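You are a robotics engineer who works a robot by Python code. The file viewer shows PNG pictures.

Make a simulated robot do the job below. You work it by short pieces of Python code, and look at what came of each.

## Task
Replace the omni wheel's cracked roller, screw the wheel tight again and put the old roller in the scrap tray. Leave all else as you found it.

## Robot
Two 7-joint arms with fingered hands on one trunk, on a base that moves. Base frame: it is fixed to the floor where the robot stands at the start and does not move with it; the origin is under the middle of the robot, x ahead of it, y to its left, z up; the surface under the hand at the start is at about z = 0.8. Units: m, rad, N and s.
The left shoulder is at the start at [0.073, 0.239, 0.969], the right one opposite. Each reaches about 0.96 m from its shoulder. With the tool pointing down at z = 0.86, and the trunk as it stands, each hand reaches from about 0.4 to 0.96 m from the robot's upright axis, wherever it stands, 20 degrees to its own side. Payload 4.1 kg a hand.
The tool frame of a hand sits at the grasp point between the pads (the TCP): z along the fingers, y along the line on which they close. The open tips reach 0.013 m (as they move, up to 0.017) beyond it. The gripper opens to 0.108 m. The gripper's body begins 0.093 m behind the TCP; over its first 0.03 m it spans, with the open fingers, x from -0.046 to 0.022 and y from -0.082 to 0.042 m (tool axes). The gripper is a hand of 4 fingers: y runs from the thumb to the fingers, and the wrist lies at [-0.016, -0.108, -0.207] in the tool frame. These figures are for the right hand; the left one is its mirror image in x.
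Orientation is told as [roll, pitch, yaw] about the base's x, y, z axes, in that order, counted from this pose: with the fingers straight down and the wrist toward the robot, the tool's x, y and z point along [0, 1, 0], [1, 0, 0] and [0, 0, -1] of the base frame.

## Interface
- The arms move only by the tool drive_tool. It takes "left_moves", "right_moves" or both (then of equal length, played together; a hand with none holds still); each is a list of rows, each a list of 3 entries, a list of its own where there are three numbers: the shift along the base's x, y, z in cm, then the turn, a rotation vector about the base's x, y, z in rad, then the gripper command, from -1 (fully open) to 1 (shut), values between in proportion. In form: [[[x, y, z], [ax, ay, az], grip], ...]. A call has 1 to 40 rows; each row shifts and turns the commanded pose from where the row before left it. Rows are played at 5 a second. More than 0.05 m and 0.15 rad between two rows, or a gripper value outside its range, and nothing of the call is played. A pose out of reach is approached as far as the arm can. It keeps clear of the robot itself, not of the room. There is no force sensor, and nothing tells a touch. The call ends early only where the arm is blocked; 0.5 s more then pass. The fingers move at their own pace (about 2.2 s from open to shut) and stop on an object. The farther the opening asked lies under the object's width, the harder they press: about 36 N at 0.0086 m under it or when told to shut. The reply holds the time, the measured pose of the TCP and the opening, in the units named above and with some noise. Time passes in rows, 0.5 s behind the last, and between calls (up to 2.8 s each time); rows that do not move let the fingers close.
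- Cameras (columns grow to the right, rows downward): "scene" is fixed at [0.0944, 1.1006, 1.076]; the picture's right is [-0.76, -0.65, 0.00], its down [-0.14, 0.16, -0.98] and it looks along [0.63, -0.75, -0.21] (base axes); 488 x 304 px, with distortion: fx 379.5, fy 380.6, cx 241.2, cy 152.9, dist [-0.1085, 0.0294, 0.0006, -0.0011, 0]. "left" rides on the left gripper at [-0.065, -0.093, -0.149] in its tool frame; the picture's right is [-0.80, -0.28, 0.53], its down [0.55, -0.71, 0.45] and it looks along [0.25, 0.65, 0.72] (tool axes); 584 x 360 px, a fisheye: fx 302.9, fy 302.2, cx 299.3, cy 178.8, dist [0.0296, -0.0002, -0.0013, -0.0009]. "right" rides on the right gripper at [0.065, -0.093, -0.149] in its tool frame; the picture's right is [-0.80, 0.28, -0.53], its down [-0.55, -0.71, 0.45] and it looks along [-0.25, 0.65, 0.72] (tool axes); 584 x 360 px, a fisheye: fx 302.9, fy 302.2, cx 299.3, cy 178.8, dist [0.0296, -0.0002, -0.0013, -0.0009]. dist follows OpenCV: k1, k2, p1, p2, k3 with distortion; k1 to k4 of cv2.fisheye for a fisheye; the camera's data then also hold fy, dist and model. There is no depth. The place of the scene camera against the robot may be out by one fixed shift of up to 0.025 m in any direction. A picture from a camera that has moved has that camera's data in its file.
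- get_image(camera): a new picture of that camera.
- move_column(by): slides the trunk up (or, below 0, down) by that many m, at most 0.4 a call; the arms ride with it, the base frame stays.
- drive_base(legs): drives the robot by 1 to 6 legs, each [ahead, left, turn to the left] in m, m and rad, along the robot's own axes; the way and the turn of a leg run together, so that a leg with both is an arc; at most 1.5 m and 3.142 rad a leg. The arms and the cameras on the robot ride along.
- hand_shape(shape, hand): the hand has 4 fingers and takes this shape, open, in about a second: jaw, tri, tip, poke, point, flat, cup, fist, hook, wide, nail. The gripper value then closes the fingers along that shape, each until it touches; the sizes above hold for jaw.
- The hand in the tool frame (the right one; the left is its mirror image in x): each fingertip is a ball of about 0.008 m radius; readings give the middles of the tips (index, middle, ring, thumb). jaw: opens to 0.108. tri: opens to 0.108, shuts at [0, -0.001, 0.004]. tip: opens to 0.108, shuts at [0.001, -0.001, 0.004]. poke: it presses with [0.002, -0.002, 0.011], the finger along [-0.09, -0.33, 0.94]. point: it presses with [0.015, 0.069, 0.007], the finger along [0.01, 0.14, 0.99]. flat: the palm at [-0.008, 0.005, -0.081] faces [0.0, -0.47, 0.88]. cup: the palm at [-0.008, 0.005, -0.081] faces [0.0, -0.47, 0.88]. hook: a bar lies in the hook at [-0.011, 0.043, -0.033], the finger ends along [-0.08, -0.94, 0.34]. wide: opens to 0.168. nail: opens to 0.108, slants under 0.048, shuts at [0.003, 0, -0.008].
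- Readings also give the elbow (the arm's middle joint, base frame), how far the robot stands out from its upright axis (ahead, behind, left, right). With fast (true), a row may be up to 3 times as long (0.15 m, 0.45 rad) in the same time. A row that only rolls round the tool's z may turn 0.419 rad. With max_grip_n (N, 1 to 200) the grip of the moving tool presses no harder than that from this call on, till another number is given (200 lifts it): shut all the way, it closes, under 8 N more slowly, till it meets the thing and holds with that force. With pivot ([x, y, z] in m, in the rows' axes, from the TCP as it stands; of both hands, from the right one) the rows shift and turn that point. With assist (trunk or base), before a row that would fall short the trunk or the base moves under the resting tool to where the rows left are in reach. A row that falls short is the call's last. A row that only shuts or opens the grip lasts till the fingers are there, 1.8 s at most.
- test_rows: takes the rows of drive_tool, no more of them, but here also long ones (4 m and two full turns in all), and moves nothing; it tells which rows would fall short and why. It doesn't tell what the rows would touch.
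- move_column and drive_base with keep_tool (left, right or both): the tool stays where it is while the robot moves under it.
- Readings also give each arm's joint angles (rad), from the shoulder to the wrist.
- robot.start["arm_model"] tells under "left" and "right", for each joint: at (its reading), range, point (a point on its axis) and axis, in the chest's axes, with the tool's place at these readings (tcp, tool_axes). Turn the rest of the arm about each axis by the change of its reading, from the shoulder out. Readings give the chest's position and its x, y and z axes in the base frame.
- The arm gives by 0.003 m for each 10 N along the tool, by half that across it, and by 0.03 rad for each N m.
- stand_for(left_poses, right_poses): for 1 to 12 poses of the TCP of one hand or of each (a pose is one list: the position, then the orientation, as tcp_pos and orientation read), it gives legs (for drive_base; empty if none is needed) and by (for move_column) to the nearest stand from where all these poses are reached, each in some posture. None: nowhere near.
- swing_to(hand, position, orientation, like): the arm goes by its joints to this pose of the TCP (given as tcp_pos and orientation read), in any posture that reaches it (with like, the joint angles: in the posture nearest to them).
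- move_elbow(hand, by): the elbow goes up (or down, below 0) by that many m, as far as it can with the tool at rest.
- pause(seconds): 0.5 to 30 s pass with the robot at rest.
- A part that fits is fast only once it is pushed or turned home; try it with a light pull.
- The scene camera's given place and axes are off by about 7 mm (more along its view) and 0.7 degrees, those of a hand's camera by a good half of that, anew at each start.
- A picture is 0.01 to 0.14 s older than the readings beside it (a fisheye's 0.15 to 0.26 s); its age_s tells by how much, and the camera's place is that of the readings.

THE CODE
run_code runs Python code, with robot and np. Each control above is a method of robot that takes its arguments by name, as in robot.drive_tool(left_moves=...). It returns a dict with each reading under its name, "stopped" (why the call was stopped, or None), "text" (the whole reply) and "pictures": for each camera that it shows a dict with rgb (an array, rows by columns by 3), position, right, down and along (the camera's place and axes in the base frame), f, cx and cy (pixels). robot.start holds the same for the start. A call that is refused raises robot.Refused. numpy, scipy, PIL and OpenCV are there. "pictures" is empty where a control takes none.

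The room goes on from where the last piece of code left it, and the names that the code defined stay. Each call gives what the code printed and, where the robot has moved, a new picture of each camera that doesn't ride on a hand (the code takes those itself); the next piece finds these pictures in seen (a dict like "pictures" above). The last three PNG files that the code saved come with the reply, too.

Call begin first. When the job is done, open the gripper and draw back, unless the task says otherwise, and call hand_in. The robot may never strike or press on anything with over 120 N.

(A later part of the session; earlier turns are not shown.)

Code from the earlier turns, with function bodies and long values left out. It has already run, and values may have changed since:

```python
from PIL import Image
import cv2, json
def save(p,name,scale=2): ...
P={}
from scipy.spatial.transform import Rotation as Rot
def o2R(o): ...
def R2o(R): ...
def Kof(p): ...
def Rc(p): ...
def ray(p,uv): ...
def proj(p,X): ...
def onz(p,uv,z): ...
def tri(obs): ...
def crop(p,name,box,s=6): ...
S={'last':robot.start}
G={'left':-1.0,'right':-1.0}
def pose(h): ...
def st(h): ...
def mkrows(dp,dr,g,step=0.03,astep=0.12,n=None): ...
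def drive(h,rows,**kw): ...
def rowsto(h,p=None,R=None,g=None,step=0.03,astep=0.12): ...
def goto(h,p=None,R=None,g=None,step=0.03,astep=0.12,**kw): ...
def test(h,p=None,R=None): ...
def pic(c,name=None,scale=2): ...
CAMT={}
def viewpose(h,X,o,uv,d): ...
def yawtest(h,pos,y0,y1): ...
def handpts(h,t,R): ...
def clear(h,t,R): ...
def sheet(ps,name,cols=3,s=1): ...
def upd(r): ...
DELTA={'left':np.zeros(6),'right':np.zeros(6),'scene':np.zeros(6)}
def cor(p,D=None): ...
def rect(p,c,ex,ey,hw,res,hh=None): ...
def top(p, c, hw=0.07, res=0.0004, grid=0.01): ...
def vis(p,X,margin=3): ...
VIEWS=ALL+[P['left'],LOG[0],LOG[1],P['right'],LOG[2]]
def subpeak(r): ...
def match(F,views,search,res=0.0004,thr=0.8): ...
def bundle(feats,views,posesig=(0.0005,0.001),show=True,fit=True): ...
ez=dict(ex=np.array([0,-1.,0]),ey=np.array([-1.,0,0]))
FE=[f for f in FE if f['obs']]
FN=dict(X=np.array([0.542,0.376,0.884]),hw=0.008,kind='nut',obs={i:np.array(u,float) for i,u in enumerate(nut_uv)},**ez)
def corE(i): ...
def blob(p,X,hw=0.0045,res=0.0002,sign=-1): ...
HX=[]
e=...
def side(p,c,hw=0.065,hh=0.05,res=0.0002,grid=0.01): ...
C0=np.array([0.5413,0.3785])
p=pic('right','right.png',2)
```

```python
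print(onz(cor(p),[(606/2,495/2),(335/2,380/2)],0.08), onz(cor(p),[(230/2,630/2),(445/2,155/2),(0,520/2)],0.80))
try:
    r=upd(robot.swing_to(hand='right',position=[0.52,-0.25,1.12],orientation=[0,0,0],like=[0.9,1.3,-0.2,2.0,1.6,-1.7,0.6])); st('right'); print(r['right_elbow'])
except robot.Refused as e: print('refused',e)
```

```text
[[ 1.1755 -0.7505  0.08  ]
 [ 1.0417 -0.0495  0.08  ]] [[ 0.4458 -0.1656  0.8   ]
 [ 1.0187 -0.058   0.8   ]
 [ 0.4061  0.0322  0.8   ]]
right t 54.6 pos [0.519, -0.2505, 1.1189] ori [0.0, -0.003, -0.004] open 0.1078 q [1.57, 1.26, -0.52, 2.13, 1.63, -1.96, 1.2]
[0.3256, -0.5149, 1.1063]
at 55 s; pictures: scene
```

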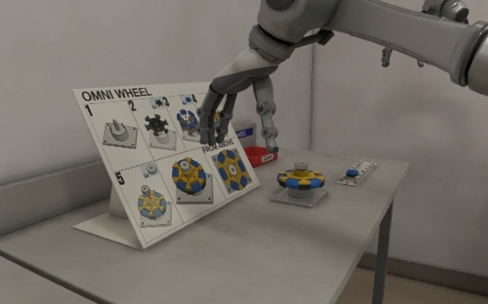

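```python
def testpath(h,wps,n=6):
    p0,Rr=pose(h); rows=[]
    for t,o in wps:
        R=o2R(o) if len(np.shape(o))==1 else o
        rows+=mkrows(np.array(t)-p0,Rot.from_matrix(R@Rr.T).as_rotvec(),-1,n=n); p0,Rr=np.array(t),R
    print(robot.test_rows(**{h+'_moves':rows})['text'])
testpath('right',[([0.51,0.155,0.95],[0,0,1.4]),([0.51,0.155,0.82],[0,0,1.75]),([0.507,0.349,0.92],[0,0,0.7]),([0.507,0.349,0.85],[0,0,0.7]),([0.6,0.2,0.92],[0,0,0.7]),([0.85,0.16,0.85],[0,0,0.5])])
testpath('right',[([0.51,0.155,0.95],[0,0,0.2]),([0.51,0.155,0.82],[0,0,0.2]),([0.507,0.349,0.92],[0,0,-0.87]),([0.507,0.349,0.85],[0,0,-0.87])])
testpath('right',[([0.51,0.155,0.95],[0,0,1.5]),([0.51,0.155,0.82],[0,0,2.8]),([0.507,0.349,0.92],[0,0,2.27]),([0.507,0.349,0.85],[0,0,2.27])])
```

```text
right hand would fall short: row 36 (row 36: the arm is stretched; short by 0.028 m and 0.017 rad; no clear posture reaches the last pose from here; it does with the base 0.1 m ahead and 0.0 to the left; it does with the tool turned by [0.244, -0.454, 0.0] rad about the base axes; with assist the robot looks for a place from which the rows are in reach)
right fingertips at the last pose, as now bent (base frame): [[0.9, 0.198, 0.846], [0.91, 0.182, 0.846], [0.919, 0.166, 0.85], [0.801, 0.125, 0.849]]
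right hand would fall short: row 17, 18, 19, 20, 21, 22, 23, 24 (row 17: the arm would meet the robot's body; short by 0.027 m and 0.14 rad; no clear posture reaches the last pose from here; it does with the base 0.0 m ahead and 0.1 to the left; it does with the tool turned by [0.524, -0.035, 0.0] rad about the base axes; with assist the robot looks for a place from which the rows are in reach)
right fingertips at the last pose, as now bent (base frame): [[0.554, 0.309, 0.846], [0.541, 0.296, 0.846], [0.527, 0.284, 0.85], [0.463, 0.391, 0.849]]
right hand would fall short: row 18 (row 18: the arm would meet the robot's body; short by 0.008 m and 0.017 rad; another posture of the arm reaches the last pose; with assist the robot looks for a place from which the rows are in reach)
right fingertips at the last pose, as now bent (base frame): [[0.462, 0.39, 0.846], [0.476, 0.403, 0.846], [0.489, 0.415, 0.85], [0.553, 0.307, 0.849]]
at 55 s; pictures: scene
```

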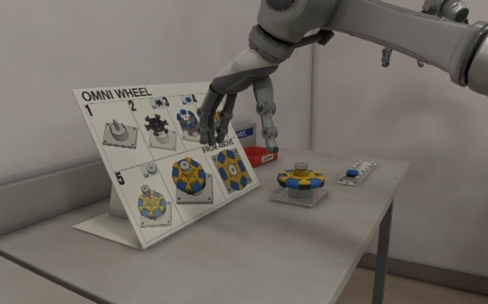

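```python
def grip(h,g,n=1,**kw):
    r=drive(h,[[[0,0,0],[0,0,0],float(g)]]*n,**kw); return r
def g_of(w): return 1-2*w/0.108
SH={}
for shape in ['tri','tip','nail','jaw']:
    upd(robot.hand_shape(shape=shape,hand='right')); G['right']=-1
    ims=[]
    for w in [0.06,0.04,0.03,0.02,0.01]:
        r=grip('right',g_of(w),2); r=upd(robot.pause(seconds=0.5))
        print(shape,w,r['right_opening'],r['right_fingertips'])
        if w in(0.04,0.02): ims.append(pic('right'))
    SH[shape]=ims
sheet([p['rgb'][60:340,200:520] for s in SH for p in SH[s]],'a.png',cols=4,s=1.4)
```

```text
>> right joints allow a turn about the tool's z of: [2.443, -2.269]
tri 0.06 0.0607 [[0.0085, 0.0379, 0.0053], [-0.0101, 0.0382, 0.0044], [-0.027, -0.0081, -0.0598], [-0.0038, -0.0374, 0.0033]]
  >> right joints allow a turn about the tool's z of: [2.443, -2.269]
tri 0.04 0.0394 [[0.0089, 0.0264, 0.0039], [-0.0099, 0.028, 0.0033], [-0.0263, -0.0077, -0.0588], [-0.0019, -0.0278, 0.0027]]
  >> right joints allow a turn about the tool's z of: [2.443, -2.269]
tri 0.03 0.029 [[0.0103, 0.0228, 0.0052], [-0.0104, 0.0235, 0.0045], [-0.0273, -0.0078, -0.0597], [-0.0009, -0.0235, 0.0033]]
  >> right joints allow a turn about the tool's z of: [2.443, -2.269]
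tri 0.02 0.0188 [[0.0088, 0.0185, 0.004], [-0.0091, 0.0173, 0.0036], [-0.0273, -0.0078, -0.0597], [-0.0009, -0.0191, 0.0025]]
  >> right joints allow a turn about the tool's z of: [2.443, -2.269]
tri 0.01 0.0093 [[0.009, 0.0131, 0.0048], [-0.0101, 0.013, 0.0037], [-0.0273, -0.0078, -0.0597], [-0.0003, -0.0137, 0.0026]]
  >> right joints allow a turn about the tool's z of: [2.443, -2.269]
tip 0.06 0.0626 [[-0.0004, 0.0389, 0.0039], [-0.0103, -0.0047, -0.0507], [-0.0273, -0.0078, -0.0597], [-0.0047, -0.0374, 0.0031]]
  >> right joints allow a turn about the tool's z of: [2.443, -2.269]
tip 0.04 0.0394 [[0.0, 0.0284, 0.0045], [-0.0103, -0.0047, -0.0507], [-0.0273, -0.0078, -0.0597], [-0.0021, -0.0281, 0.0029]]
  >> right joints allow a turn about the tool's z of: [2.443, -2.269]
tip 0.03 0.0285 [[-0.0001, 0.0219, 0.0044], [-0.0092, -0.0045, -0.0514], [-0.0266, -0.0083, -0.059], [-0.0012, -0.0229, 0.0035]]
  >> right joints allow a turn about the tool's z of: [2.443, -2.269]
tip 0.02 0.0194 [[-0.0004, 0.0173, 0.0039], [-0.0092, -0.0045, -0.0514], [-0.0271, -0.0077, -0.0604], [-0.0014, -0.0186, 0.0027]]
  >> right joints allow a turn about the tool's z of: [2.443, -2.269]
tip 0.01 0.0071 [[0.001, 0.0126, 0.0049], [-0.0092, -0.0045, -0.0514], [-0.0271, -0.0077, -0.0604], [0.0, -0.0141, 0.004]]
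  >> right joints allow a turn about the tool's z of: [2.443, -2.269]
nail 0.06 0.0597 [[0.0, 0.0379, -0.0024], [-0.0096, -0.004, -0.0509], [-0.0264, -0.0077, -0.0591], [-0.0033, -0.0376, -0.003]]
  >> right joints allow a turn about the tool's z of: [2.443, -2.269]
nail 0.04 0.04 [[0.0004, 0.0269, -0.0079], [-0.0096, -0.004, -0.0509], [-0.0264, -0.0077, -0.0591], [-0.001, -0.0283, -0.0089]]
  >> right joints allow a turn about the tool's z of: [2.443, -2.269]
nail 0.03 0.0299 [[0.001, 0.023, -0.0065], [-0.0096, -0.004, -0.0509], [-0.0269, -0.0087, -0.0586], [0.0001, -0.0227, -0.0087]]
  >> right joints allow a turn about the tool's z of: [2.443, -2.269]
nail 0.02 0.0209 [[0.0021, 0.0181, -0.0068], [-0.0096, -0.004, -0.0509], [-0.0278, -0.0075, -0.06], [0.0006, -0.0192, -0.0087]]
  >> right joints allow a turn about the tool's z of: [2.443, -2.269]
nail 0.01 0.0089 [[0.0019, 0.0132, -0.007], [-0.0085, -0.0049, -0.0511], [-0.0264, -0.0078, -0.0588], [0.0016, -0.013, -0.0088]]
  >> right joints allow a turn about the tool's z of: [2.443, -2.269]
jaw 0.06 0.061 [[0.0082, 0.0378, 0.004], [-0.0102, 0.0381, 0.0042], [-0.0284, 0.0379, 0.0004], [-0.0045, -0.0387, 0.0028]]
  >> right joints allow a turn about the tool's z of: [2.443, -2.269]
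jaw 0.04 0.0373 [[0.0093, 0.0271, 0.0045], [-0.0097, 0.0279, 0.0054], [-0.0271, 0.0273, 0.0002], [-0.0023, -0.0281, 0.0037]]
  >> right joints allow a turn about the tool's z of: [2.443, -2.269]
jaw 0.03 0.0294 [[0.0085, 0.0234, 0.0052], [-0.0101, 0.0223, 0.0049], [-0.0274, 0.0232, 0.0], [-0.0006, -0.0229, 0.0028]]
  >> right joints allow a turn about the tool's z of: [2.443, -2.269]
jaw 0.02 0.0194 [[0.0095, 0.0177, 0.0052], [-0.0097, 0.0188, 0.0047], [-0.027, 0.0172, 0.0007], [-0.0005, -0.0179, 0.0031]]
  >> right joints allow a turn about the tool's z of: [2.443, -2.269]
jaw 0.01 0.01 [[0.0079, 0.0126, 0.0036], [-0.0098, 0.0135, 0.0035], [-0.0273, 0.0134, -0.0001], [0.0001, -0.0132, 0.0031]]
at 94 s; pictures: scene, a.png
```

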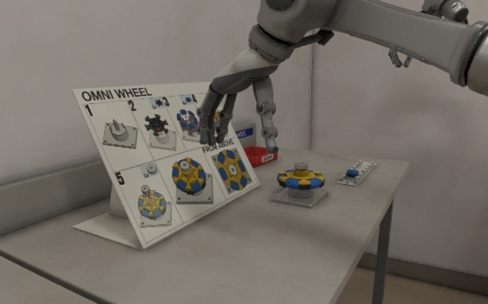

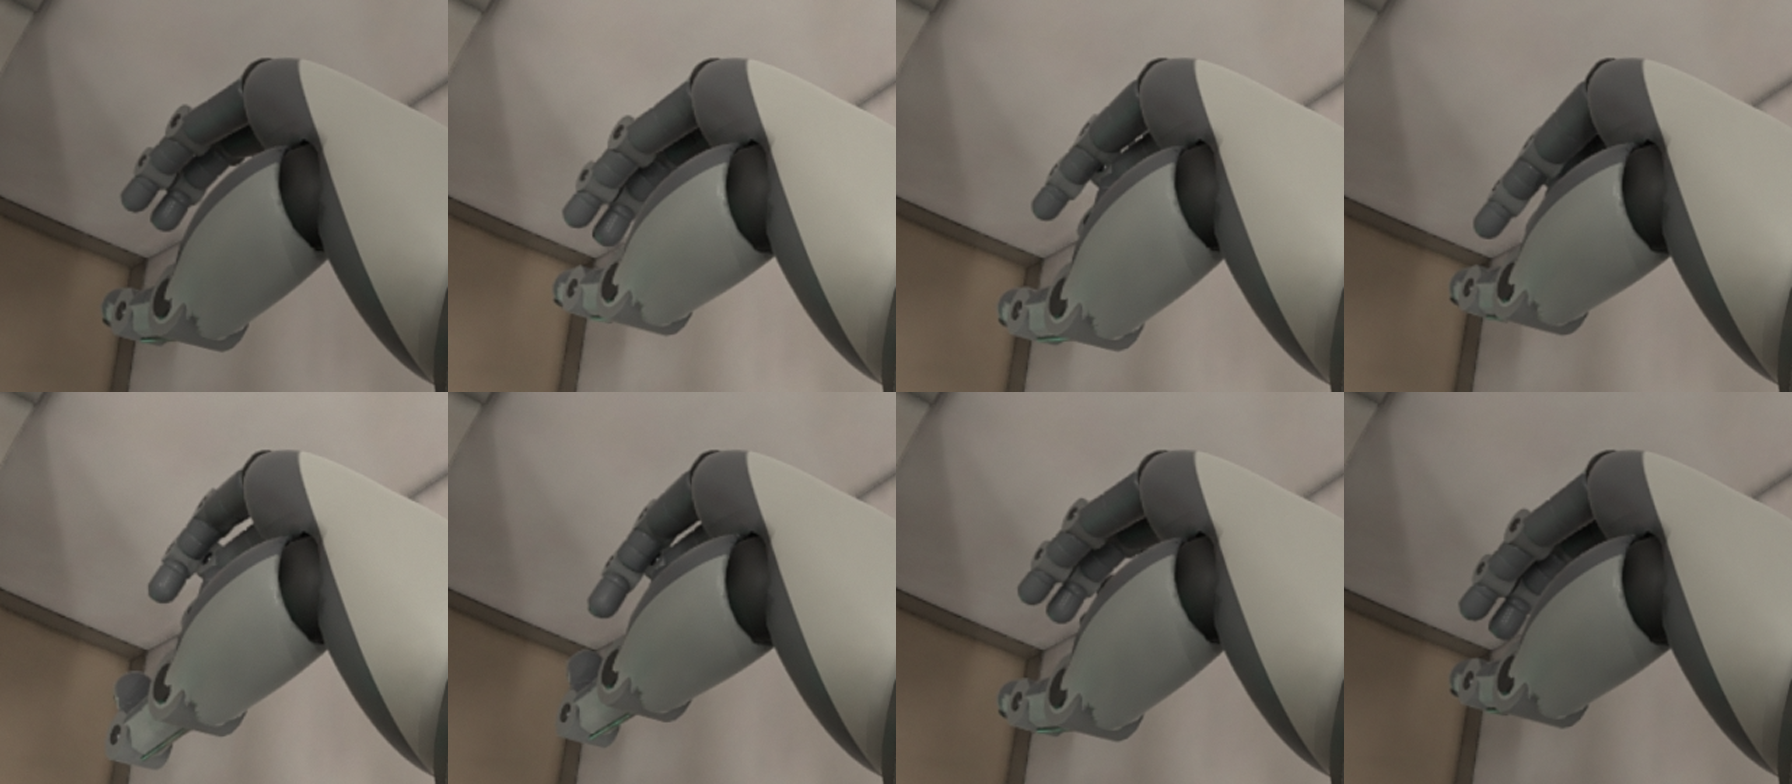

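```python
QUIET=True
def upd(r):
    if 'left_tcp_pos' in r: S['last']=r
    if r.get('stopped'): print('STOPPED:',r['stopped'])
    for l in r['text'].split('\n'):
        if not l.startswith(('time','left_','right_','trunk travel','robot x','stands out','chest')) and 'joints allow' not in l: print('  >>',l)
    return r
def campose(h,cam,o):
    R=o2R(o); return np.array(cam)-R@CAMT[h][0],R
def fakecam(h,t,R):
    q=dict(P[h]); q['position']=t+R@CAMT[h][0]; q['right'],q['down'],q['along']=(R@CAMT[h][1]).T; return q
for cam,o in [([0.43,0.24,0.915],[0,-0.65,0.55]),([0.45,0.24,0.915],[0,-0.65,0.65]),([0.42,0.27,0.92],[0.3,-0.55,0.45]),([0.44,0.24,0.92],[0.3,-0.55,0.7])]:
    t,R=campose('right',cam,o); q=fakecam('right',t,R)
    print(t,'wrist',t+R@[-0.016,-0.108,-0.207],proj(q,[[*C0,0.88],[*C0,0.84]]).round(),clear('right',t,R))
    testpath('right',[([0.5,0.0,1.0],[0,0,0.4]),(t,R)])
```

```text
[0.6046 0.2692 0.852 ] wrist [0.4329 0.1451 0.9514] [[146.  82.]
 [115. 140.]] (np.float64(0.037), np.float64(0.8))
every row is in reach
right fingertips at the last pose, as now bent (base frame): [[0.612, 0.283, 0.858], [0.621, 0.268, 0.858], [0.628, 0.252, 0.861], [0.598, 0.265, 0.843]]
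[0.6208 0.2864 0.852 ] wrist [0.4623 0.1459 0.9514] [[146.  87.]
 [113. 149.]] (np.float64(0.018), np.float64(0.8))
every row is in reach
right fingertips at the last pose, as now bent (base frame): [[0.627, 0.301, 0.858], [0.638, 0.286, 0.858], [0.646, 0.271, 0.861], [0.615, 0.281, 0.843]]
[0.5758 0.3239 0.8299] wrist [0.4353 0.1711 0.938 ] [[223. 126.]
 [203. 189.]] (np.float64(0.027), np.float64(0.771))
every row is in reach
right fingertips at the last pose, as now bent (base frame): [[0.583, 0.337, 0.836], [0.593, 0.323, 0.832], [0.601, 0.308, 0.831], [0.567, 0.321, 0.822]]
[0.5776 0.3308 0.8299] wrist [0.4793 0.148  0.938 ] [[235. 126.]
 [215. 187.]] (np.float64(0.022), np.float64(0.771))
every row is in reach
right fingertips at the last pose, as now bent (base frame): [[0.582, 0.345, 0.836], [0.595, 0.334, 0.832], [0.607, 0.321, 0.831], [0.57, 0.325, 0.822]]
at 94 s; pictures: scene
```

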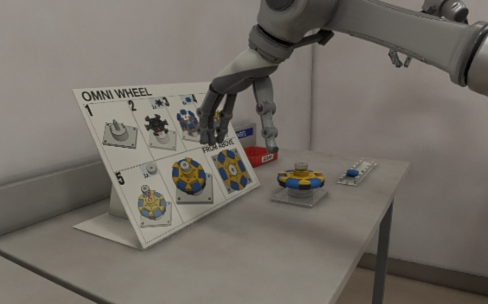

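```python
t,R=campose('right',[0.425,0.235,0.915],[0,-0.9,0.5]); q=fakecam('right',t,R)
print(t,'wrist',t+R@[-0.016,-0.108,-0.207],proj(q,[[*C0,0.88],[*C0,0.84]]).round(),clear('right',t,R))
SIDE=(t,R)
goto('right',[0.58,0.1,1.0],o2R([0,-0.6,0.4]),step=0.04)
goto('right',t,R)
print(S['last']['right_elbow'])
upd(robot.pause(seconds=0.6))
p=pic('right','right.png',2)
Image.fromarray(side(cor(p),[*C0,0.86])).save('a.png')
```

```text
[0.61   0.2604 0.8945] wrist [0.4165 0.1365 0.9386] [[ 92. 136.]
 [ 62. 194.]] (np.float64(0.073), np.float64(0.832))
right t 96.4 pos [0.5817, 0.0994, 1.0009] ori [-0.001, -0.595, 0.402] open 0.01 q [1.58, 0.63, -1.15, 2.24, 0.49, -1.55, 1.52]
right t 98.4 pos [0.6084, 0.2603, 0.8938] ori [-0.003, -0.903, 0.501] open 0.0101 q [1.44, 0.25, -1.46, 1.79, -0.2, -1.33, 1.72]
[0.4705, -0.2022, 0.9262]
at 99 s; pictures: scene, right.png, a.png
```

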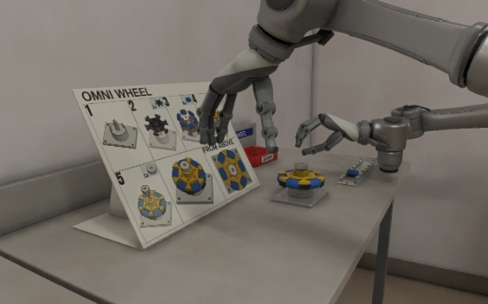

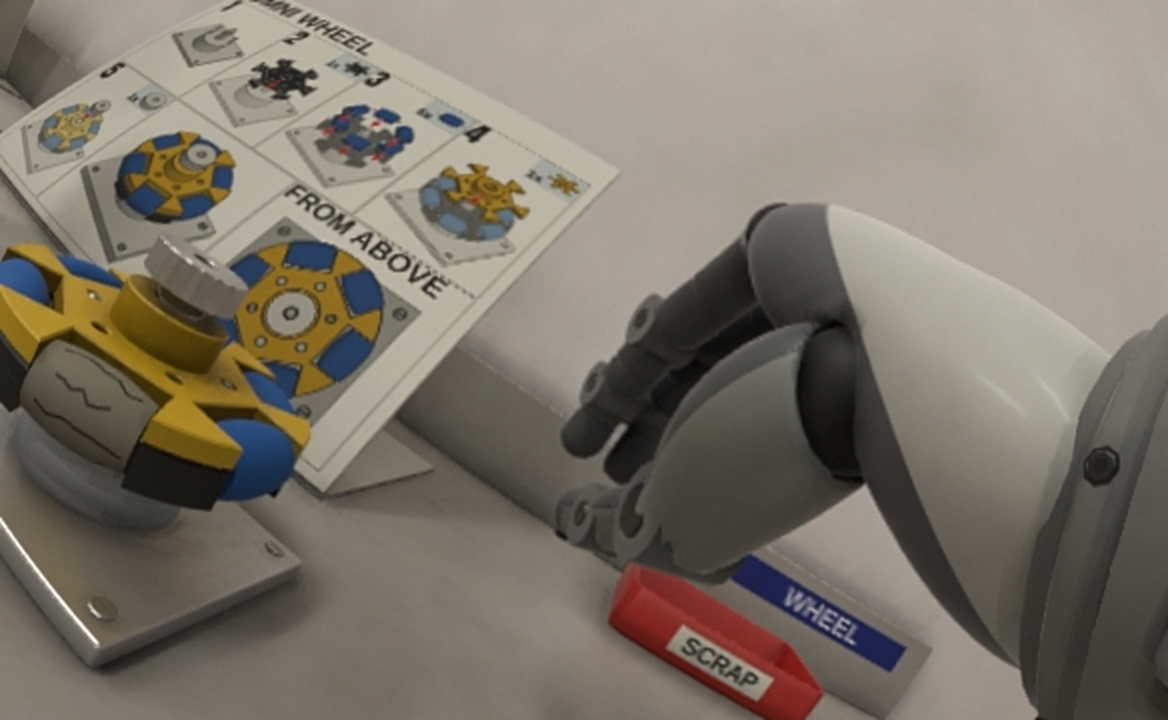

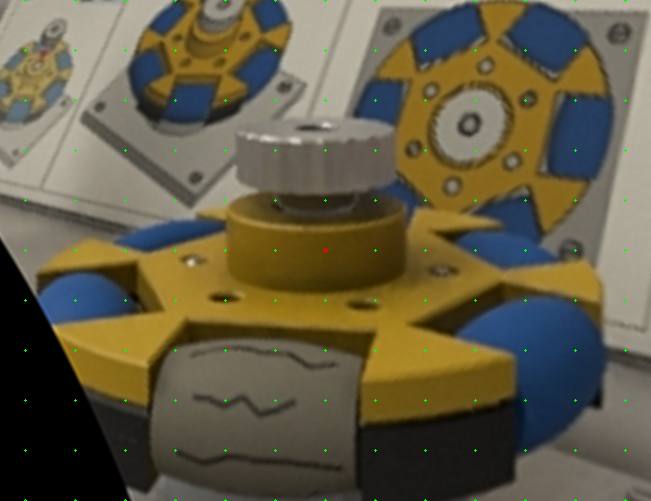

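```python
sc=pic('scene'); crop(sc,'b.png',(280,90,440,215),6)
w=SIDE[0]+SIDE[1]@[-0.016,-0.108,-0.207]; print(proj(sc,[w,w-[0,0,0.1],w-[0,0,0.1386]]), proj(sc,[*C0,0.883]))
VIEWS.append(p)
for f in FE:
    if f['kind']=='b': f['obs']=match(f,VIEWS,0.006)
print(sum(len(VIEWS)-1 in f['obs'] for f in FE))
FN['obs'][len(VIEWS)-1]=proj(cor(p),np.r_[C0,0.86]+np.cross((np.r_[C0,0]-p['position'])*[1,1,0]/np.linalg.norm((np.r_[C0,0]-p['position'])[:2]),[0,0,1])*(315-325)*0.0002+np.array([0,0,(250-128)*0.0002]))
E=bundle(FE,VIEWS); print(FN['X'])
```

```text
[[388.4548 127.8003]
 [385.446  165.9211]
 [384.2369 180.2083]] [295.9632 158.3105]
38
rms px [0.06, 0.06, 0.23, 0.03, 0.06, 0.07, 0.05, 0.05, 0.09, 0.1, 0.15, 0.1, 0.09, 0.07, 0.06, 0.05, 0.05, 0.03, 0.07]
{'left': array([-0.0005,  0.0026,  0.0046, -0.0056,  0.0009,  0.006 ]), 'right': array([-0.0015,  0.0018, -0.0028,  0.0084,  0.0036,  0.0023]), 'scene': array([0., 0., 0., 0., 0., 0.])}
E mm/mrad
[[ 0.  -0.4  0.2  0.4  0.4 -0.1]
 [ 0.3  0.1  0.  -0.   0.3  0.1]
 [ 1.  -1.  -0.4  0.8  0.8 -0.1]
 [-0.1 -0.1  0.1  0.1 -0.1 -0. ]
 [ 0.1  0.6  0.1 -0.9  0.   0. ]
 [-0.1  1.2  0.1 -0.7 -0.   0.2]
 [ 0.  -0.4 -0.4  0.4 -0.3  0.3]
 [-0.1 -0.5  0.4  0.4  0.1 -0. ]
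 [-0.3 -0.4 -0.3  0.4 -0.6 -0. ]
 [-0.5 -0.5 -0.2  0.4 -0.7 -0.2]
 [ 0.5 -0.4 -0.   0.4  0.5  0.3]
 [-0.  -0.3 -0.5  0.8  0.2 -0.2]
 [-0.   0.1  0.2 -0.1  0.3 -0.5]
 [ 0.2  0.6  0.3 -1.   0.7  0.4]
 [-0.9  0.9  0.1 -1.  -1.3  0.2]
 [-0.2  0.1 -0.1 -0.  -0.3 -0.5]
 [ 0.1 -0.1 -0.1  0.4  0.3 -0.1]
 [-0.3  0.1 -0.2  0.1 -0.5 -0.3]
 [ 0.  -0.   0.   0.  -0.  -0. ]
 [ 0.4  1.9  0.9 -1.1  0.2  0.5]]
[0.5414 0.378  0.8825]
at 99 s; pictures: b.png
```

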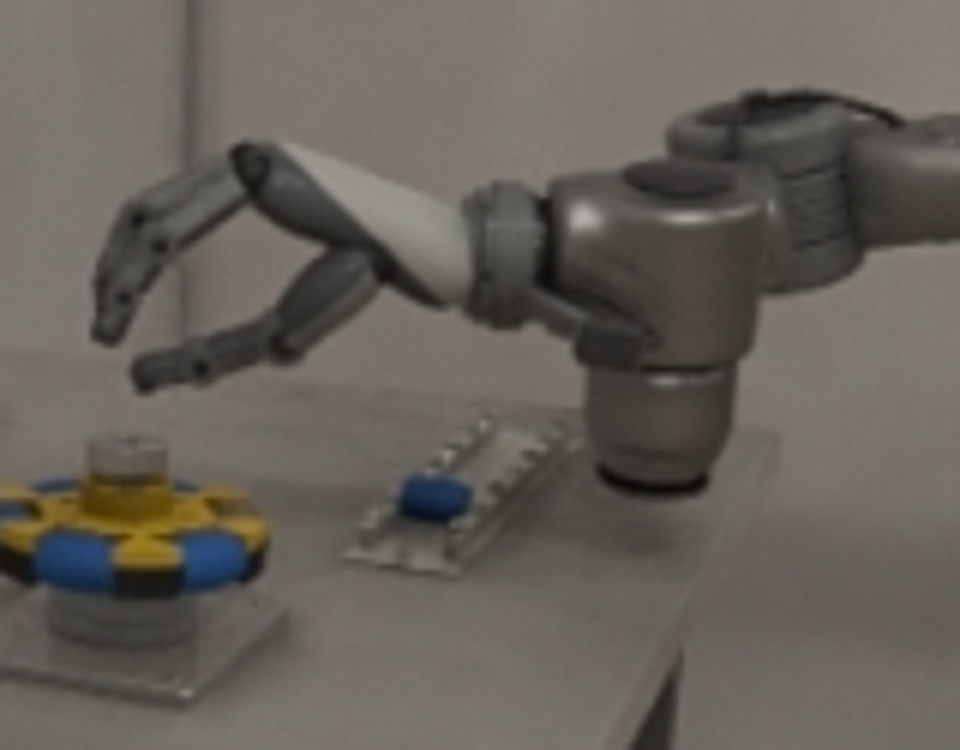

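```python
AM=robot.start['arm_model']
def fk(h,q=None,r=None):
    r=S['last'] if r is None else r
    m=AM[h]; q=r[h+'_joint angles'] if q is None else q
    Rr=np.eye(3); tt=np.zeros(3); pts=[];axs=[]
    for i in range(7):
        pt=Rr@m['point'][i]+tt; ax=Rr@m['axis'][i]; ax/=np.linalg.norm(ax); pts.append(pt);axs.append(ax)
        Ri=Rot.from_rotvec(ax*(q[i]-m['at'][i])).as_matrix()
        Rr=Ri@Rr; tt=Ri@(tt-pt)+pt
    Cx=np.array(r['chest axes']).T; c=np.array(r['chest position'])
    return np.array(pts)@Cx.T+c,np.array(axs)@Cx.T,Cx@(Rr@m['tcp']+tt)+c
print(fk('right'))
upd(robot.hand_shape(shape='tri',hand='left')); G['left']=-1
goto('left',[0.50,0.50,0.97],o2R([0,0,0]),g=g_of(0.052))
goto('left',[*C0,0.93],o2R([0,0,0]))
upd(robot.pause(seconds=0.6)); st('left'); print(S['last']['left_fingertips'],S['last']['left_elbow']); print(fk('left'))
pl=pic('left','left.png',2); pr=pic('right')
ESIDE=DELTA['right']+E[-1]
def cs(p): return cor(p,{'right':ESIDE})
Image.fromarray(side(cs(pr),[*C0,0.89])).save('a.png')
```

```text
(array([[ 0.0698, -0.1644,  0.9687],
       [ 0.0914, -0.2324,  0.9868],
       [ 0.2051, -0.2313,  0.9708],
       [ 0.4695, -0.1978,  0.9279],
       [ 0.4732, -0.0896,  0.9071],
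       [ 0.4132,  0.134 ,  0.9389],
       [ 0.4614,  0.1605,  0.9381]]), array([[-0.0001, -0.9552,  0.2961],
       [-0.1302, -0.2935, -0.9471],
       [ 0.9903,  0.0091, -0.1389],
       [ 0.135 ,  0.1831,  0.9738],
       [-0.2508,  0.9571, -0.1451],
       [-0.0553,  0.1355,  0.9892],
       [ 0.8763,  0.4814, -0.017 ]]), array([0.6068, 0.2588, 0.897 ]))
left t 101.6 pos [0.4986, 0.5011, 0.9678] ori [0.0, -0.006, -0.003] open 0.0507 q [-0.68, 1.8, 1.05, 2.09, 1.63, -1.21, 0.59]
left t 103.1 pos [0.5419, 0.376, 0.9313] ori [0.002, 0.005, -0.002] open 0.0521 q [-0.81, 2.07, 1.02, 2.22, 1.47, -1.02, 0.99]
left t 103.7 pos [0.5422, 0.3765, 0.9314] ori [0.0, 0.003, -0.002] open 0.0521 q [-0.81, 2.07, 1.02, 2.22, 1.47, -1.02, 0.99]
[[-0.009, 0.0328, 0.0042], [0.0099, 0.0329, 0.0038], [0.0271, -0.0082, -0.0598], [0.0036, -0.0342, 0.0033]] [0.1371, 0.5727, 1.1425]
(array([[0.0707, 0.1671, 0.9692],
       [0.0551, 0.2387, 0.9756],
       [0.0714, 0.3416, 1.0238],
       [0.1397, 0.5751, 1.1407],
       [0.2339, 0.518 , 1.1392],
       [0.4314, 0.3928, 1.1407],
       [0.4646, 0.3929, 1.0969]]), array([[-0.0001, -0.9553, -0.2957],
       [ 0.6923,  0.2133, -0.6894],
       [-0.1415, -0.8967, -0.4195],
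       [ 0.2186,  0.385 , -0.8966],
       [-0.6849,  0.715 ,  0.14  ],
       [-0.6698, -0.5423, -0.5073],
       [-0.6033, -0.0008,  0.7975]]), array([0.54  , 0.377 , 0.9339]))
at 104 s; pictures: scene, left.png, a.png
```

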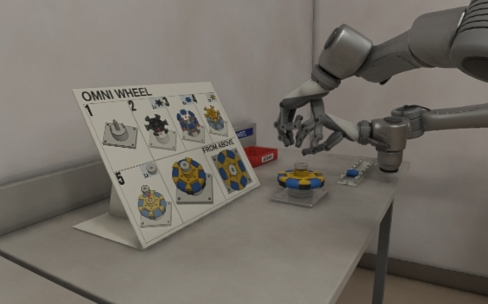

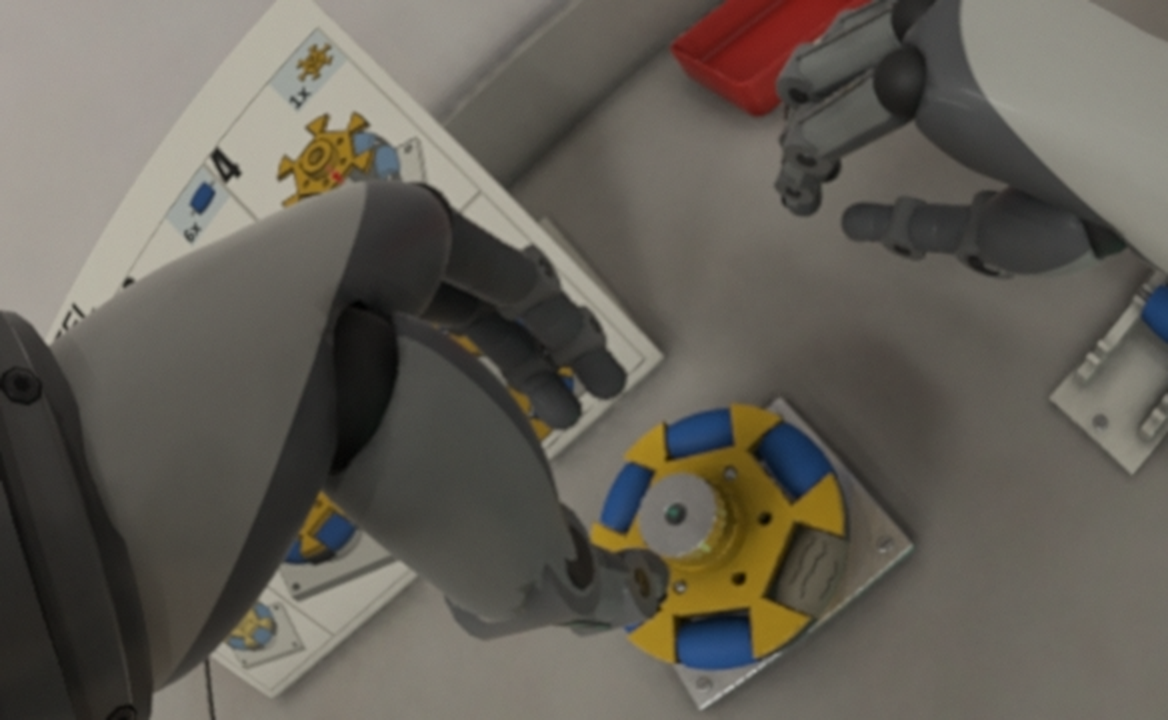

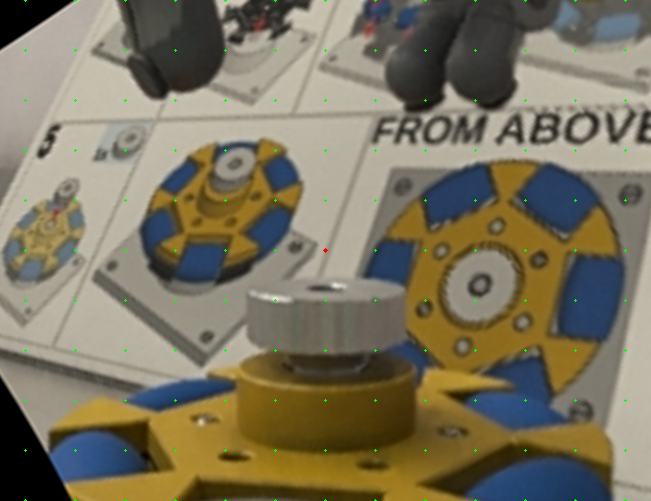

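```python
def tips(h,r=None):
    r=S['last'] if r is None else r
    return np.array(r[h+'_fingertips'])@o2R(r[h+'_orientation']).T+np.array(r[h+'_tcp_pos'])
def ball(q,X,rad=0.008):
    d=X-q['position']; d/=np.linalg.norm(d); a=np.cross(d,[0,0,1.]); a/=np.linalg.norm(a); b=np.cross(d,a)
    th=np.linspace(0,2*np.pi,25)[:,None]; return X+rad*(np.cos(th)*a+np.sin(th)*b)
def circ(c,rad,n=49):
    th=np.linspace(0,2*np.pi,n); return np.array(c)+rad*np.c_[np.cos(th),np.sin(th),0*th]
def vview(q,X,hw=0.05,res=0.00015,curves=(),up=(0,0,1),hh=None):
    # virtual pinhole view toward X, upright
    X=np.array(X,float); d=X-q['position']; L=np.linalg.norm(d); d/=L
    ex=np.cross(d,up); ex/=np.linalg.norm(ex); ey=np.cross(d,ex)
    im=rect(q,X,ex,ey,hw,res,hh).copy(); ny,nx=im.shape[0]//2,im.shape[1]//2
    for k,c in enumerate(curves):
        col=(0,255,0)
        if isinstance(c,tuple): c,col=c
        v=np.array(c).reshape(-1,3)-q['position']; s=L/(v@d)
        uv=np.c_[(v@ex)*s/res+nx,(v@ey)*s/res+ny]
        if len(uv)==1: cv2.circle(im,tuple(np.round(uv[0]).astype(int).tolist()),2,col,-1)
        else: cv2.polylines(im,[np.round(uv*16).astype(np.int32)],False,col,1,cv2.LINE_AA,4)
    return im
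def nutc(z=0.8828,c=None): 
    c=C0 if c is None else c
    return [(circ([*c,z],0.016),(255,0,0)),(circ([*c,z],0.004),(255,0,0))]
def both(X,hw=0.05,res=0.00015,extra=(),name='a.png',h='left',side=True):
    pl=pic('left'); pr=pic('right'); ims=[]
    for q in (cor(pl),cs(pr) if side else cor(pr)):
        T=tips(h)
        ims.append(vview(q,X,hw,res,[ball(q,t) for t in T[[0,1,3]]]+list(extra)))
    sheet(ims,name,cols=2); return pl,pr
both([*C0,0.90],0.06,extra=nutc());
```

```text
at 104 s; pictures: a.png
```

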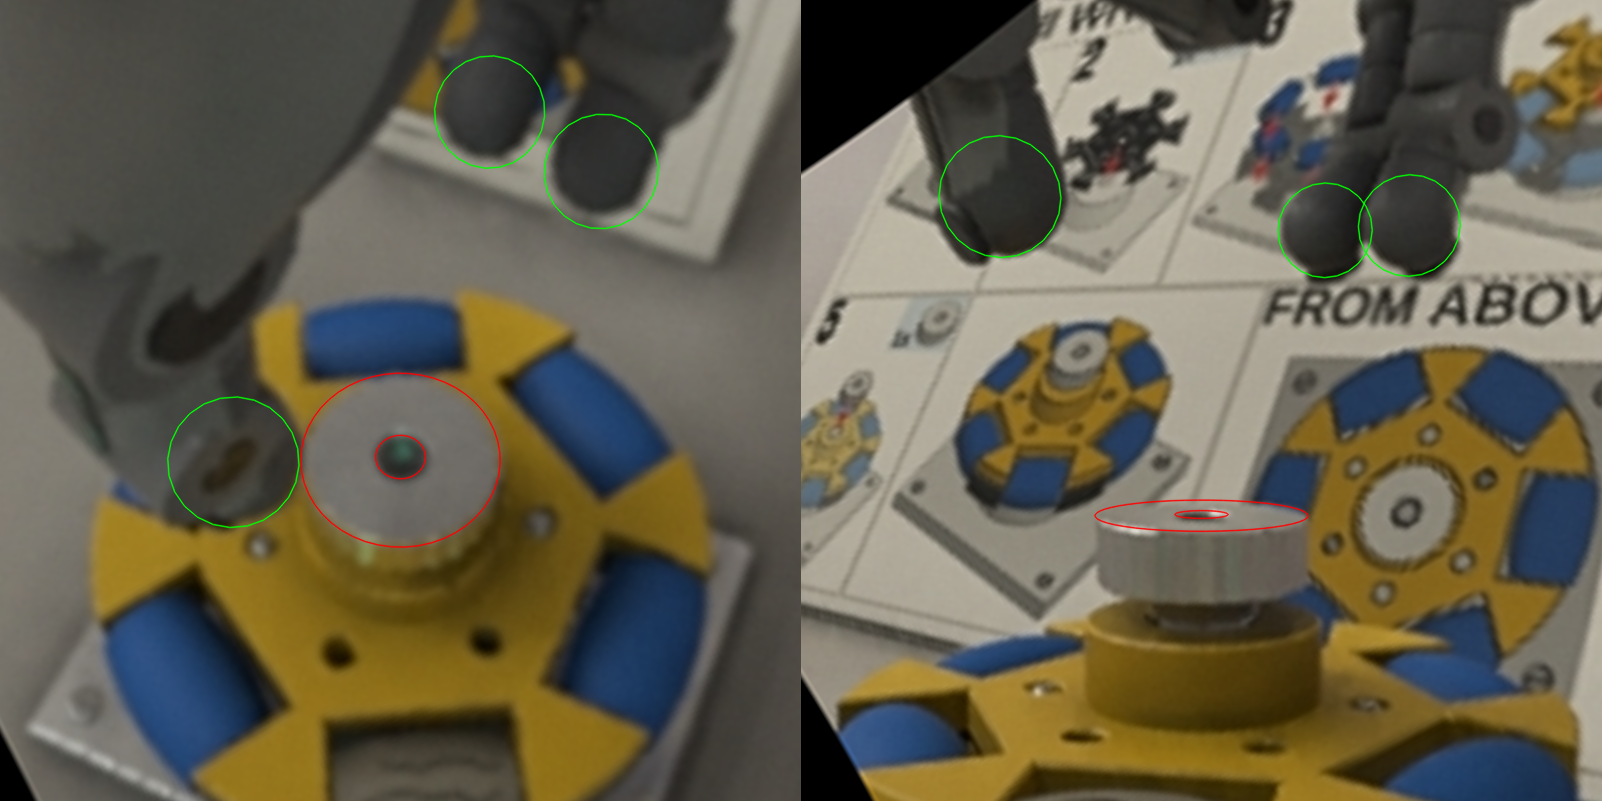

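```python
from scipy.ndimage import map_coordinates, gaussian_filter
def fitcirc(q,c,rad,search=0.003,sign=None,angs=None,chan=None,free_r=False):
    # circle in horizontal plane through c; returns refined centre from radial edge strength
    res=0.0001; hw=rad+search+0.002
    im=rect(q,c,[1,0,0],[0,1,0],hw,res).astype(float); n=im.shape[0]//2
    ch=[im.mean(2)] if chan is None else [chan(im)]
    g=gaussian_filter(ch[0],2.5)
    th=np.linspace(0,2*np.pi,72,endpoint=False) if angs is None else angs
    def score(dx,dy,r):
        a=map_coordinates(g,[n+(dy+(r+0.0004)*np.sin(th))/res,n+(dx+(r+0.0004)*np.cos(th))/res],order=1)
        b=map_coordinates(g,[n+(dy+(r-0.0004)*np.sin(th))/res,n+(dx+(r-0.0004)*np.cos(th))/res],order=1)
        d=(a-b); d=np.abs(d) if sign is None else d*sign
        return np.mean(np.tanh(d/25))
    gs=np.arange(-search,search+1e-9,0.0003)
    best=max((score(x,y,rad),x,y) for x in gs for y in gs)
    from scipy.optimize import minimize
    if free_r:
        s=minimize(lambda v:-score(v[0]*1e-3,v[1]*1e-3,v[2]*1e-3),np.array([best[1],best[2],rad])*1e3,method='Nelder-Mead',options=dict(xatol=0.01,initial_simplex=np.array([best[1],best[2],rad])*1e3+np.vstack([np.zeros(3),np.eye(3)*0.2])))
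        return np.array(c)+[s.x[0]*1e-3,s.x[1]*1e-3,0],s.x[2]*1e-3,-s.fun
    x0=np.array(best[1:])*1e3
    s=minimize(lambda v:-score(v[0]*1e-3,v[1]*1e-3,rad),x0,method='Nelder-Mead',options=dict(xatol=0.01,initial_simplex=x0+np.vstack([np.zeros(2),np.eye(2)*0.2])))
    return np.array(c)+[s.x[0]*1e-3,s.x[1]*1e-3,0],rad,-s.fun
def nut_in_tool(z=0.8828):
    p=pic('left'); c,_,sc=fitcirc(cor(p),[*C0,z],0.004,0.004,sign=1); t,R=pose('left')
    return c,R.T@(c-t),sc
goto('left',[*C0,0.91],o2R([0,0,0]))
for dy in [0,-0.6,-0.6,0.6,0.6,0.5,0.5,-0.5,-0.5]:
    if dy: drive('left',mkrows([0,0,0],[0,0,dy],G['left'],astep=0.15))
    r=upd(robot.pause(seconds=0.5)); c,ct,sc=nut_in_tool()
    P_,A_,_=fk('left'); mot=[P_[5]+0.1*A_[5],P_[5]-0.1*A_[5]]
    print(r['left_tcp_pos'],r['left_orientation'],'nut',c,'tool',(ct*1000).round(1),round(sc,2),'wrist',P_[5].round(2),np.round(mot,2).tolist(),np.round(r['left_joint angles'],2))
```

```text
left t 104.3 pos [0.541, 0.3803, 0.9092] ori [-0.006, 0.0, 0.006] open 0.0521 q [-0.83, 2.06, 0.98, 2.24, 1.4, -0.98, 1.03]
[0.5411, 0.3802, 0.9091] [-0.002, 0.003, 0.002] nut [0.5405 0.3775 0.8828] tool [-2.7 -0.6 26.3] 0.72 wrist [0.43 0.39 1.12] [[0.36, 0.34, 1.07], [0.5, 0.45, 1.17]] [-0.83  2.06  0.98  2.24  1.41 -0.98  1.03]
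[0.5418, 0.3791, 0.9101] [-0.005, -0.001, -0.595] nut [0.5419 0.3784 0.8828] tool [-0.4  0.5 27.3] 0.65 wrist [0.46 0.45 1.12] [[0.4, 0.37, 1.11], [0.52, 0.53, 1.12]] [-0.84  2.06  1.01  2.06  1.96 -0.82  0.07]
[0.5411, 0.3793, 0.9068] [-0.004, -0.003, -1.191] nut [0.5408 0.3792 0.8828] tool [-0.2 -0.  24. ] 0.64 wrist [0.51 0.49 1.12] [[0.48, 0.41, 1.16], [0.55, 0.57, 1.07]] [-0.93  2.19  1.07  1.74  2.53 -1.05 -0.88]
[0.5409, 0.3805, 0.9094] [-0.002, -0.001, -0.599] nut [0.5411 0.3783 0.8828] tool [-1.6  1.4 26.6] 0.59 wrist [0.46 0.45 1.12] [[0.4, 0.37, 1.11], [0.52, 0.53, 1.12]] [-0.7   2.07  0.86  2.07  1.98 -0.8   0.05]
[0.5417, 0.381, 0.9085] [-0.006, 0.0, -0.001] nut [0.5403 0.3776 0.8828] tool [-3.2 -1.3 25.7] 0.75 wrist [0.43 0.4  1.12] [[0.36, 0.35, 1.07], [0.5, 0.45, 1.17]] [-0.67  2.08  0.8   2.25  1.42 -0.94  1.03]
[0.5414, 0.381, 0.9087] [-0.004, 0.0, 0.496] nut [0.5413 0.3765 0.8828] tool [-3.8 -2.2 25.9] 0.81 wrist [0.44 0.34 1.12] [[0.36, 0.31, 1.06], [0.51, 0.38, 1.18]] [-0.65  2.21  0.77  2.29  1.33 -1.18  1.64]
[0.5417, 0.3812, 0.908] [-0.004, 0.005, 0.999] nut [0.5425 0.3776 0.8828] tool [-2.5 -2.5 25.2] 0.81 wrist [0.46 0.3  1.12] [[0.39, 0.27, 1.07], [0.54, 0.33, 1.17]] [-0.66  2.39  0.78  2.22  1.49 -1.4   2.1 ]
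[0.5433, 0.3815, 0.9082] [-0.002, 0.0, 0.504] nut [0.5412 0.3781 0.8828] tool [-1.9 -3.5 25.4] 0.76 wrist [0.43 0.34 1.12] [[0.36, 0.31, 1.06], [0.51, 0.37, 1.18]] [-0.64  2.22  0.75  2.29  1.33 -1.18  1.64]
[0.5412, 0.3807, 0.9075] [-0.007, -0.003, 0.005] nut [0.5412 0.3776 0.8828] tool [-2.9 -0.1 24.7] 0.73 wrist [0.43 0.4  1.12] [[0.36, 0.34, 1.07], [0.5, 0.45, 1.17]] [-0.62  2.08  0.74  2.25  1.42 -0.93  1.04]
at 119 s; pictures: scene
```

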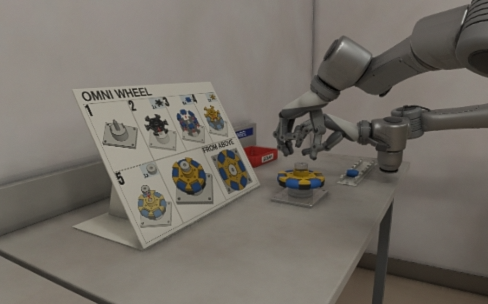

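```python
CMD={'left':[np.array([0.5416,0.3805,0.9085]),o2R([-0.004,0,0.002])],'right':list(pose('right'))}
def drive(h,rows,**kw):
    r=None
    for i in range(0,len(rows),40):
        ch=rows[i:i+40]
        r=upd(robot.drive_tool(**{h+'_moves':ch},**kw))
        G[h]=ch[-1][2]
        for d,a,_ in ch:
            CMD[h][0]=CMD[h][0]+np.array(d)/100; CMD[h][1]=Rot.from_rotvec(a).as_matrix()@CMD[h][1]
        if r.get('stopped') or 'short' in r['text']:
            print('!! resync',[l for l in r['text'].split('\n') if 'short' in l]); CMD[h]=list(pose(h)); r['bad']=True; break
    return r
def rowsto(h,p=None,R=None,g=None,step=0.03,astep=0.12):
    p0,Rr=CMD[h]
    dp=np.zeros(3) if p is None else np.array(p)-p0
    dr=np.zeros(3) if R is None else Rot.from_matrix(R@Rr.T).as_rotvec()
    return mkrows(dp,dr,G[h] if g is None else g,step,astep)
def err(h):
    t,R=pose(h); return ((t-CMD[h][0])*1000).round(1),(Rot.from_matrix(R@CMD[h][1].T).as_rotvec()*1000).round(0)
def st(h):
    r=S['last']; print(h,'t',r['time'],'pos',r[h+'_tcp_pos'],'ori',r[h+'_orientation'],'open',r[h+'_opening'],'err',*err(h))
def Ry(y): return o2R([0,0,y])
NOFF=np.array([0.0004,0.0007,0])
def nutpose(y,z,c=None):
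    R=Ry(y); return np.r_[C0 if c is None else c,z]-R@NOFF,R
def turnrows(y0,y1,z0,z1,g,astep=0.15,c=None):
    n=max(1,int(np.ceil(abs(y1-y0)/astep))); rows=[]; p0,Rr=CMD['left']
    for i in range(1,n+1):
        t,R=nutpose(y0+(y1-y0)*i/n,z0+(z1-z0)*i/n,c)
        rows+=mkrows(t-p0,Rot.from_matrix(R@Rr.T).as_rotvec(),g,n=1); p0,Rr=t,R
    return rows
goto('left',*nutpose(-1.0,0.905))
goto('left',*nutpose(-1.0,0.8828),step=0.008)
upd(robot.pause(seconds=0.5)); st('left')
both([*C0,0.875],0.05,0.000125,extra=nutc());
```

```text
left t 121.3 pos [0.5425, 0.3769, 0.9054] ori [0.001, 0.0, -1.002] open 0.0521 err [ 1.9 -2.   0.4] [ 1. -1. -2.]
left t 122.4 pos [0.5412, 0.379, 0.8834] ori [0.001, -0.002, -1.0] open 0.0521 err [0.6 0.1 0.6] [-1. -2.  0.]
left t 122.9 pos [0.5409, 0.3788, 0.8832] ori [0.001, -0.002, -1.0] open 0.0521 err [ 0.3 -0.1  0.4] [-1. -2.  0.]
at 123 s; pictures: scene, a.png
```

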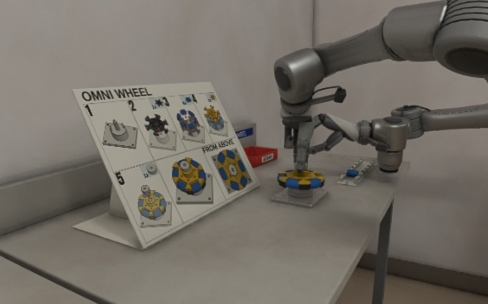

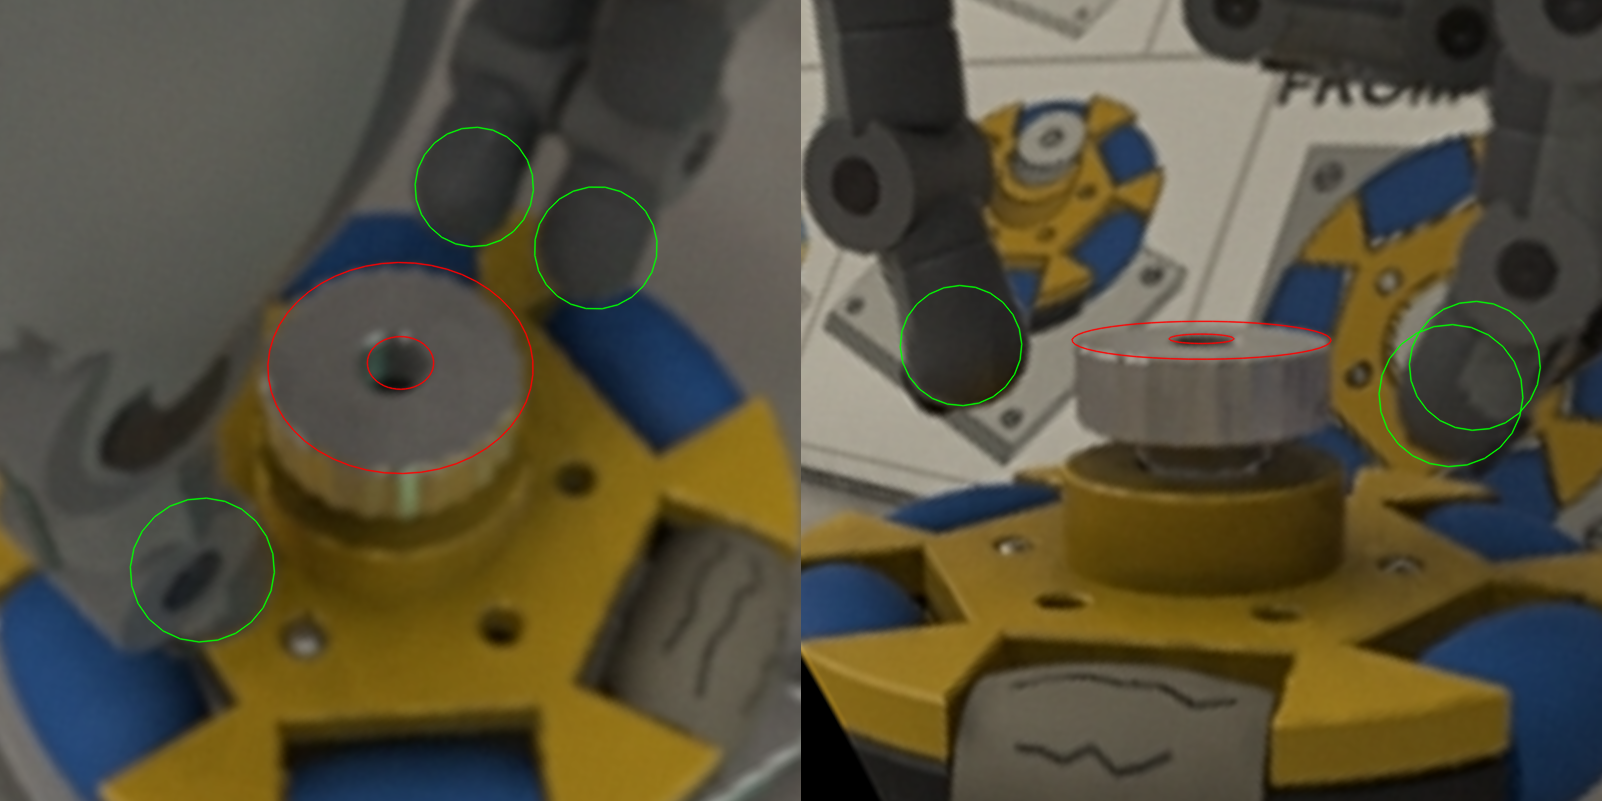

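```python
def avgpic(c,n=4):
    ps=[pic(c) for _ in range(n)]; q=dict(ps[0]); q['rgb']=np.mean([p['rgb'] for p in ps],0).round().astype(np.uint8); return q
REF_side=avgpic('right'); REF_left=avgpic('left')
goto('left',*nutpose(-1.0,0.882))
r=grip('left',1.0,1); r=upd(robot.pause(seconds=0.5)); st('left'); print(r['left_fingertips'])
both([*C0,0.875],0.04,0.0001,extra=nutc(),name='a.png');
for y0,y1 in [(-1.0,-0.9),(-0.9,-0.8),(-0.8,-0.6)]:
    r=drive('left',turnrows(y0,y1,0.882,0.882,1.0,astep=0.05)); st('left'); print(r['left_fingertips'])
both([*C0,0.875],0.04,0.0001,extra=nutc(),name='b.png');
```

```text
left t 123.1 pos [0.5409, 0.3787, 0.8832] ori [0.001, -0.002, -1.0] open 0.0521 err [ 0.3 -0.2  1.2] [-1. -2.  0.]
left t 126.1 pos [0.5397, 0.3796, 0.8815] ori [0.001, -0.002, -0.993] open 0.0204 err [-0.9  0.7 -0.5] [-1. -2.  7.]
[[-0.0101, 0.0185, 0.004], [0.0095, 0.0177, 0.0041], [0.0269, -0.004, -0.071], [0.0013, -0.0203, 0.0032]]
left t 127.0 pos [0.5398, 0.3795, 0.8815] ori [0.005, 0.001, -0.904] open 0.0198 err [-0.8  0.7 -0.5] [ 4. -3. -4.]
[[-0.0097, 0.0167, 0.0046], [0.0088, 0.0176, 0.0045], [0.0269, -0.004, -0.071], [0.0013, -0.0203, 0.0032]]
left t 127.9 pos [0.5397, 0.3792, 0.8815] ori [0.002, -0.002, -0.81] open 0.0195 err [-0.8  0.5 -0.5] [ -0.  -3. -10.]
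[[-0.0111, 0.0162, 0.0046], [0.0089, 0.0179, 0.0026], [0.0269, -0.004, -0.071], [0.0013, -0.0203, 0.0032]]
left t 129.4 pos [0.5405, 0.3796, 0.8818] ori [-0.002, -0.004, -0.608] open 0.0184 err [ 0.   1.  -0.2] [-4. -2. -8.]
[[-0.0111, 0.0162, 0.0046], [0.0061, 0.0192, 0.0044], [0.0269, -0.004, -0.071], [0.0006, -0.0214, 0.0033]]
at 129 s; pictures: scene, a.png, b.png
```

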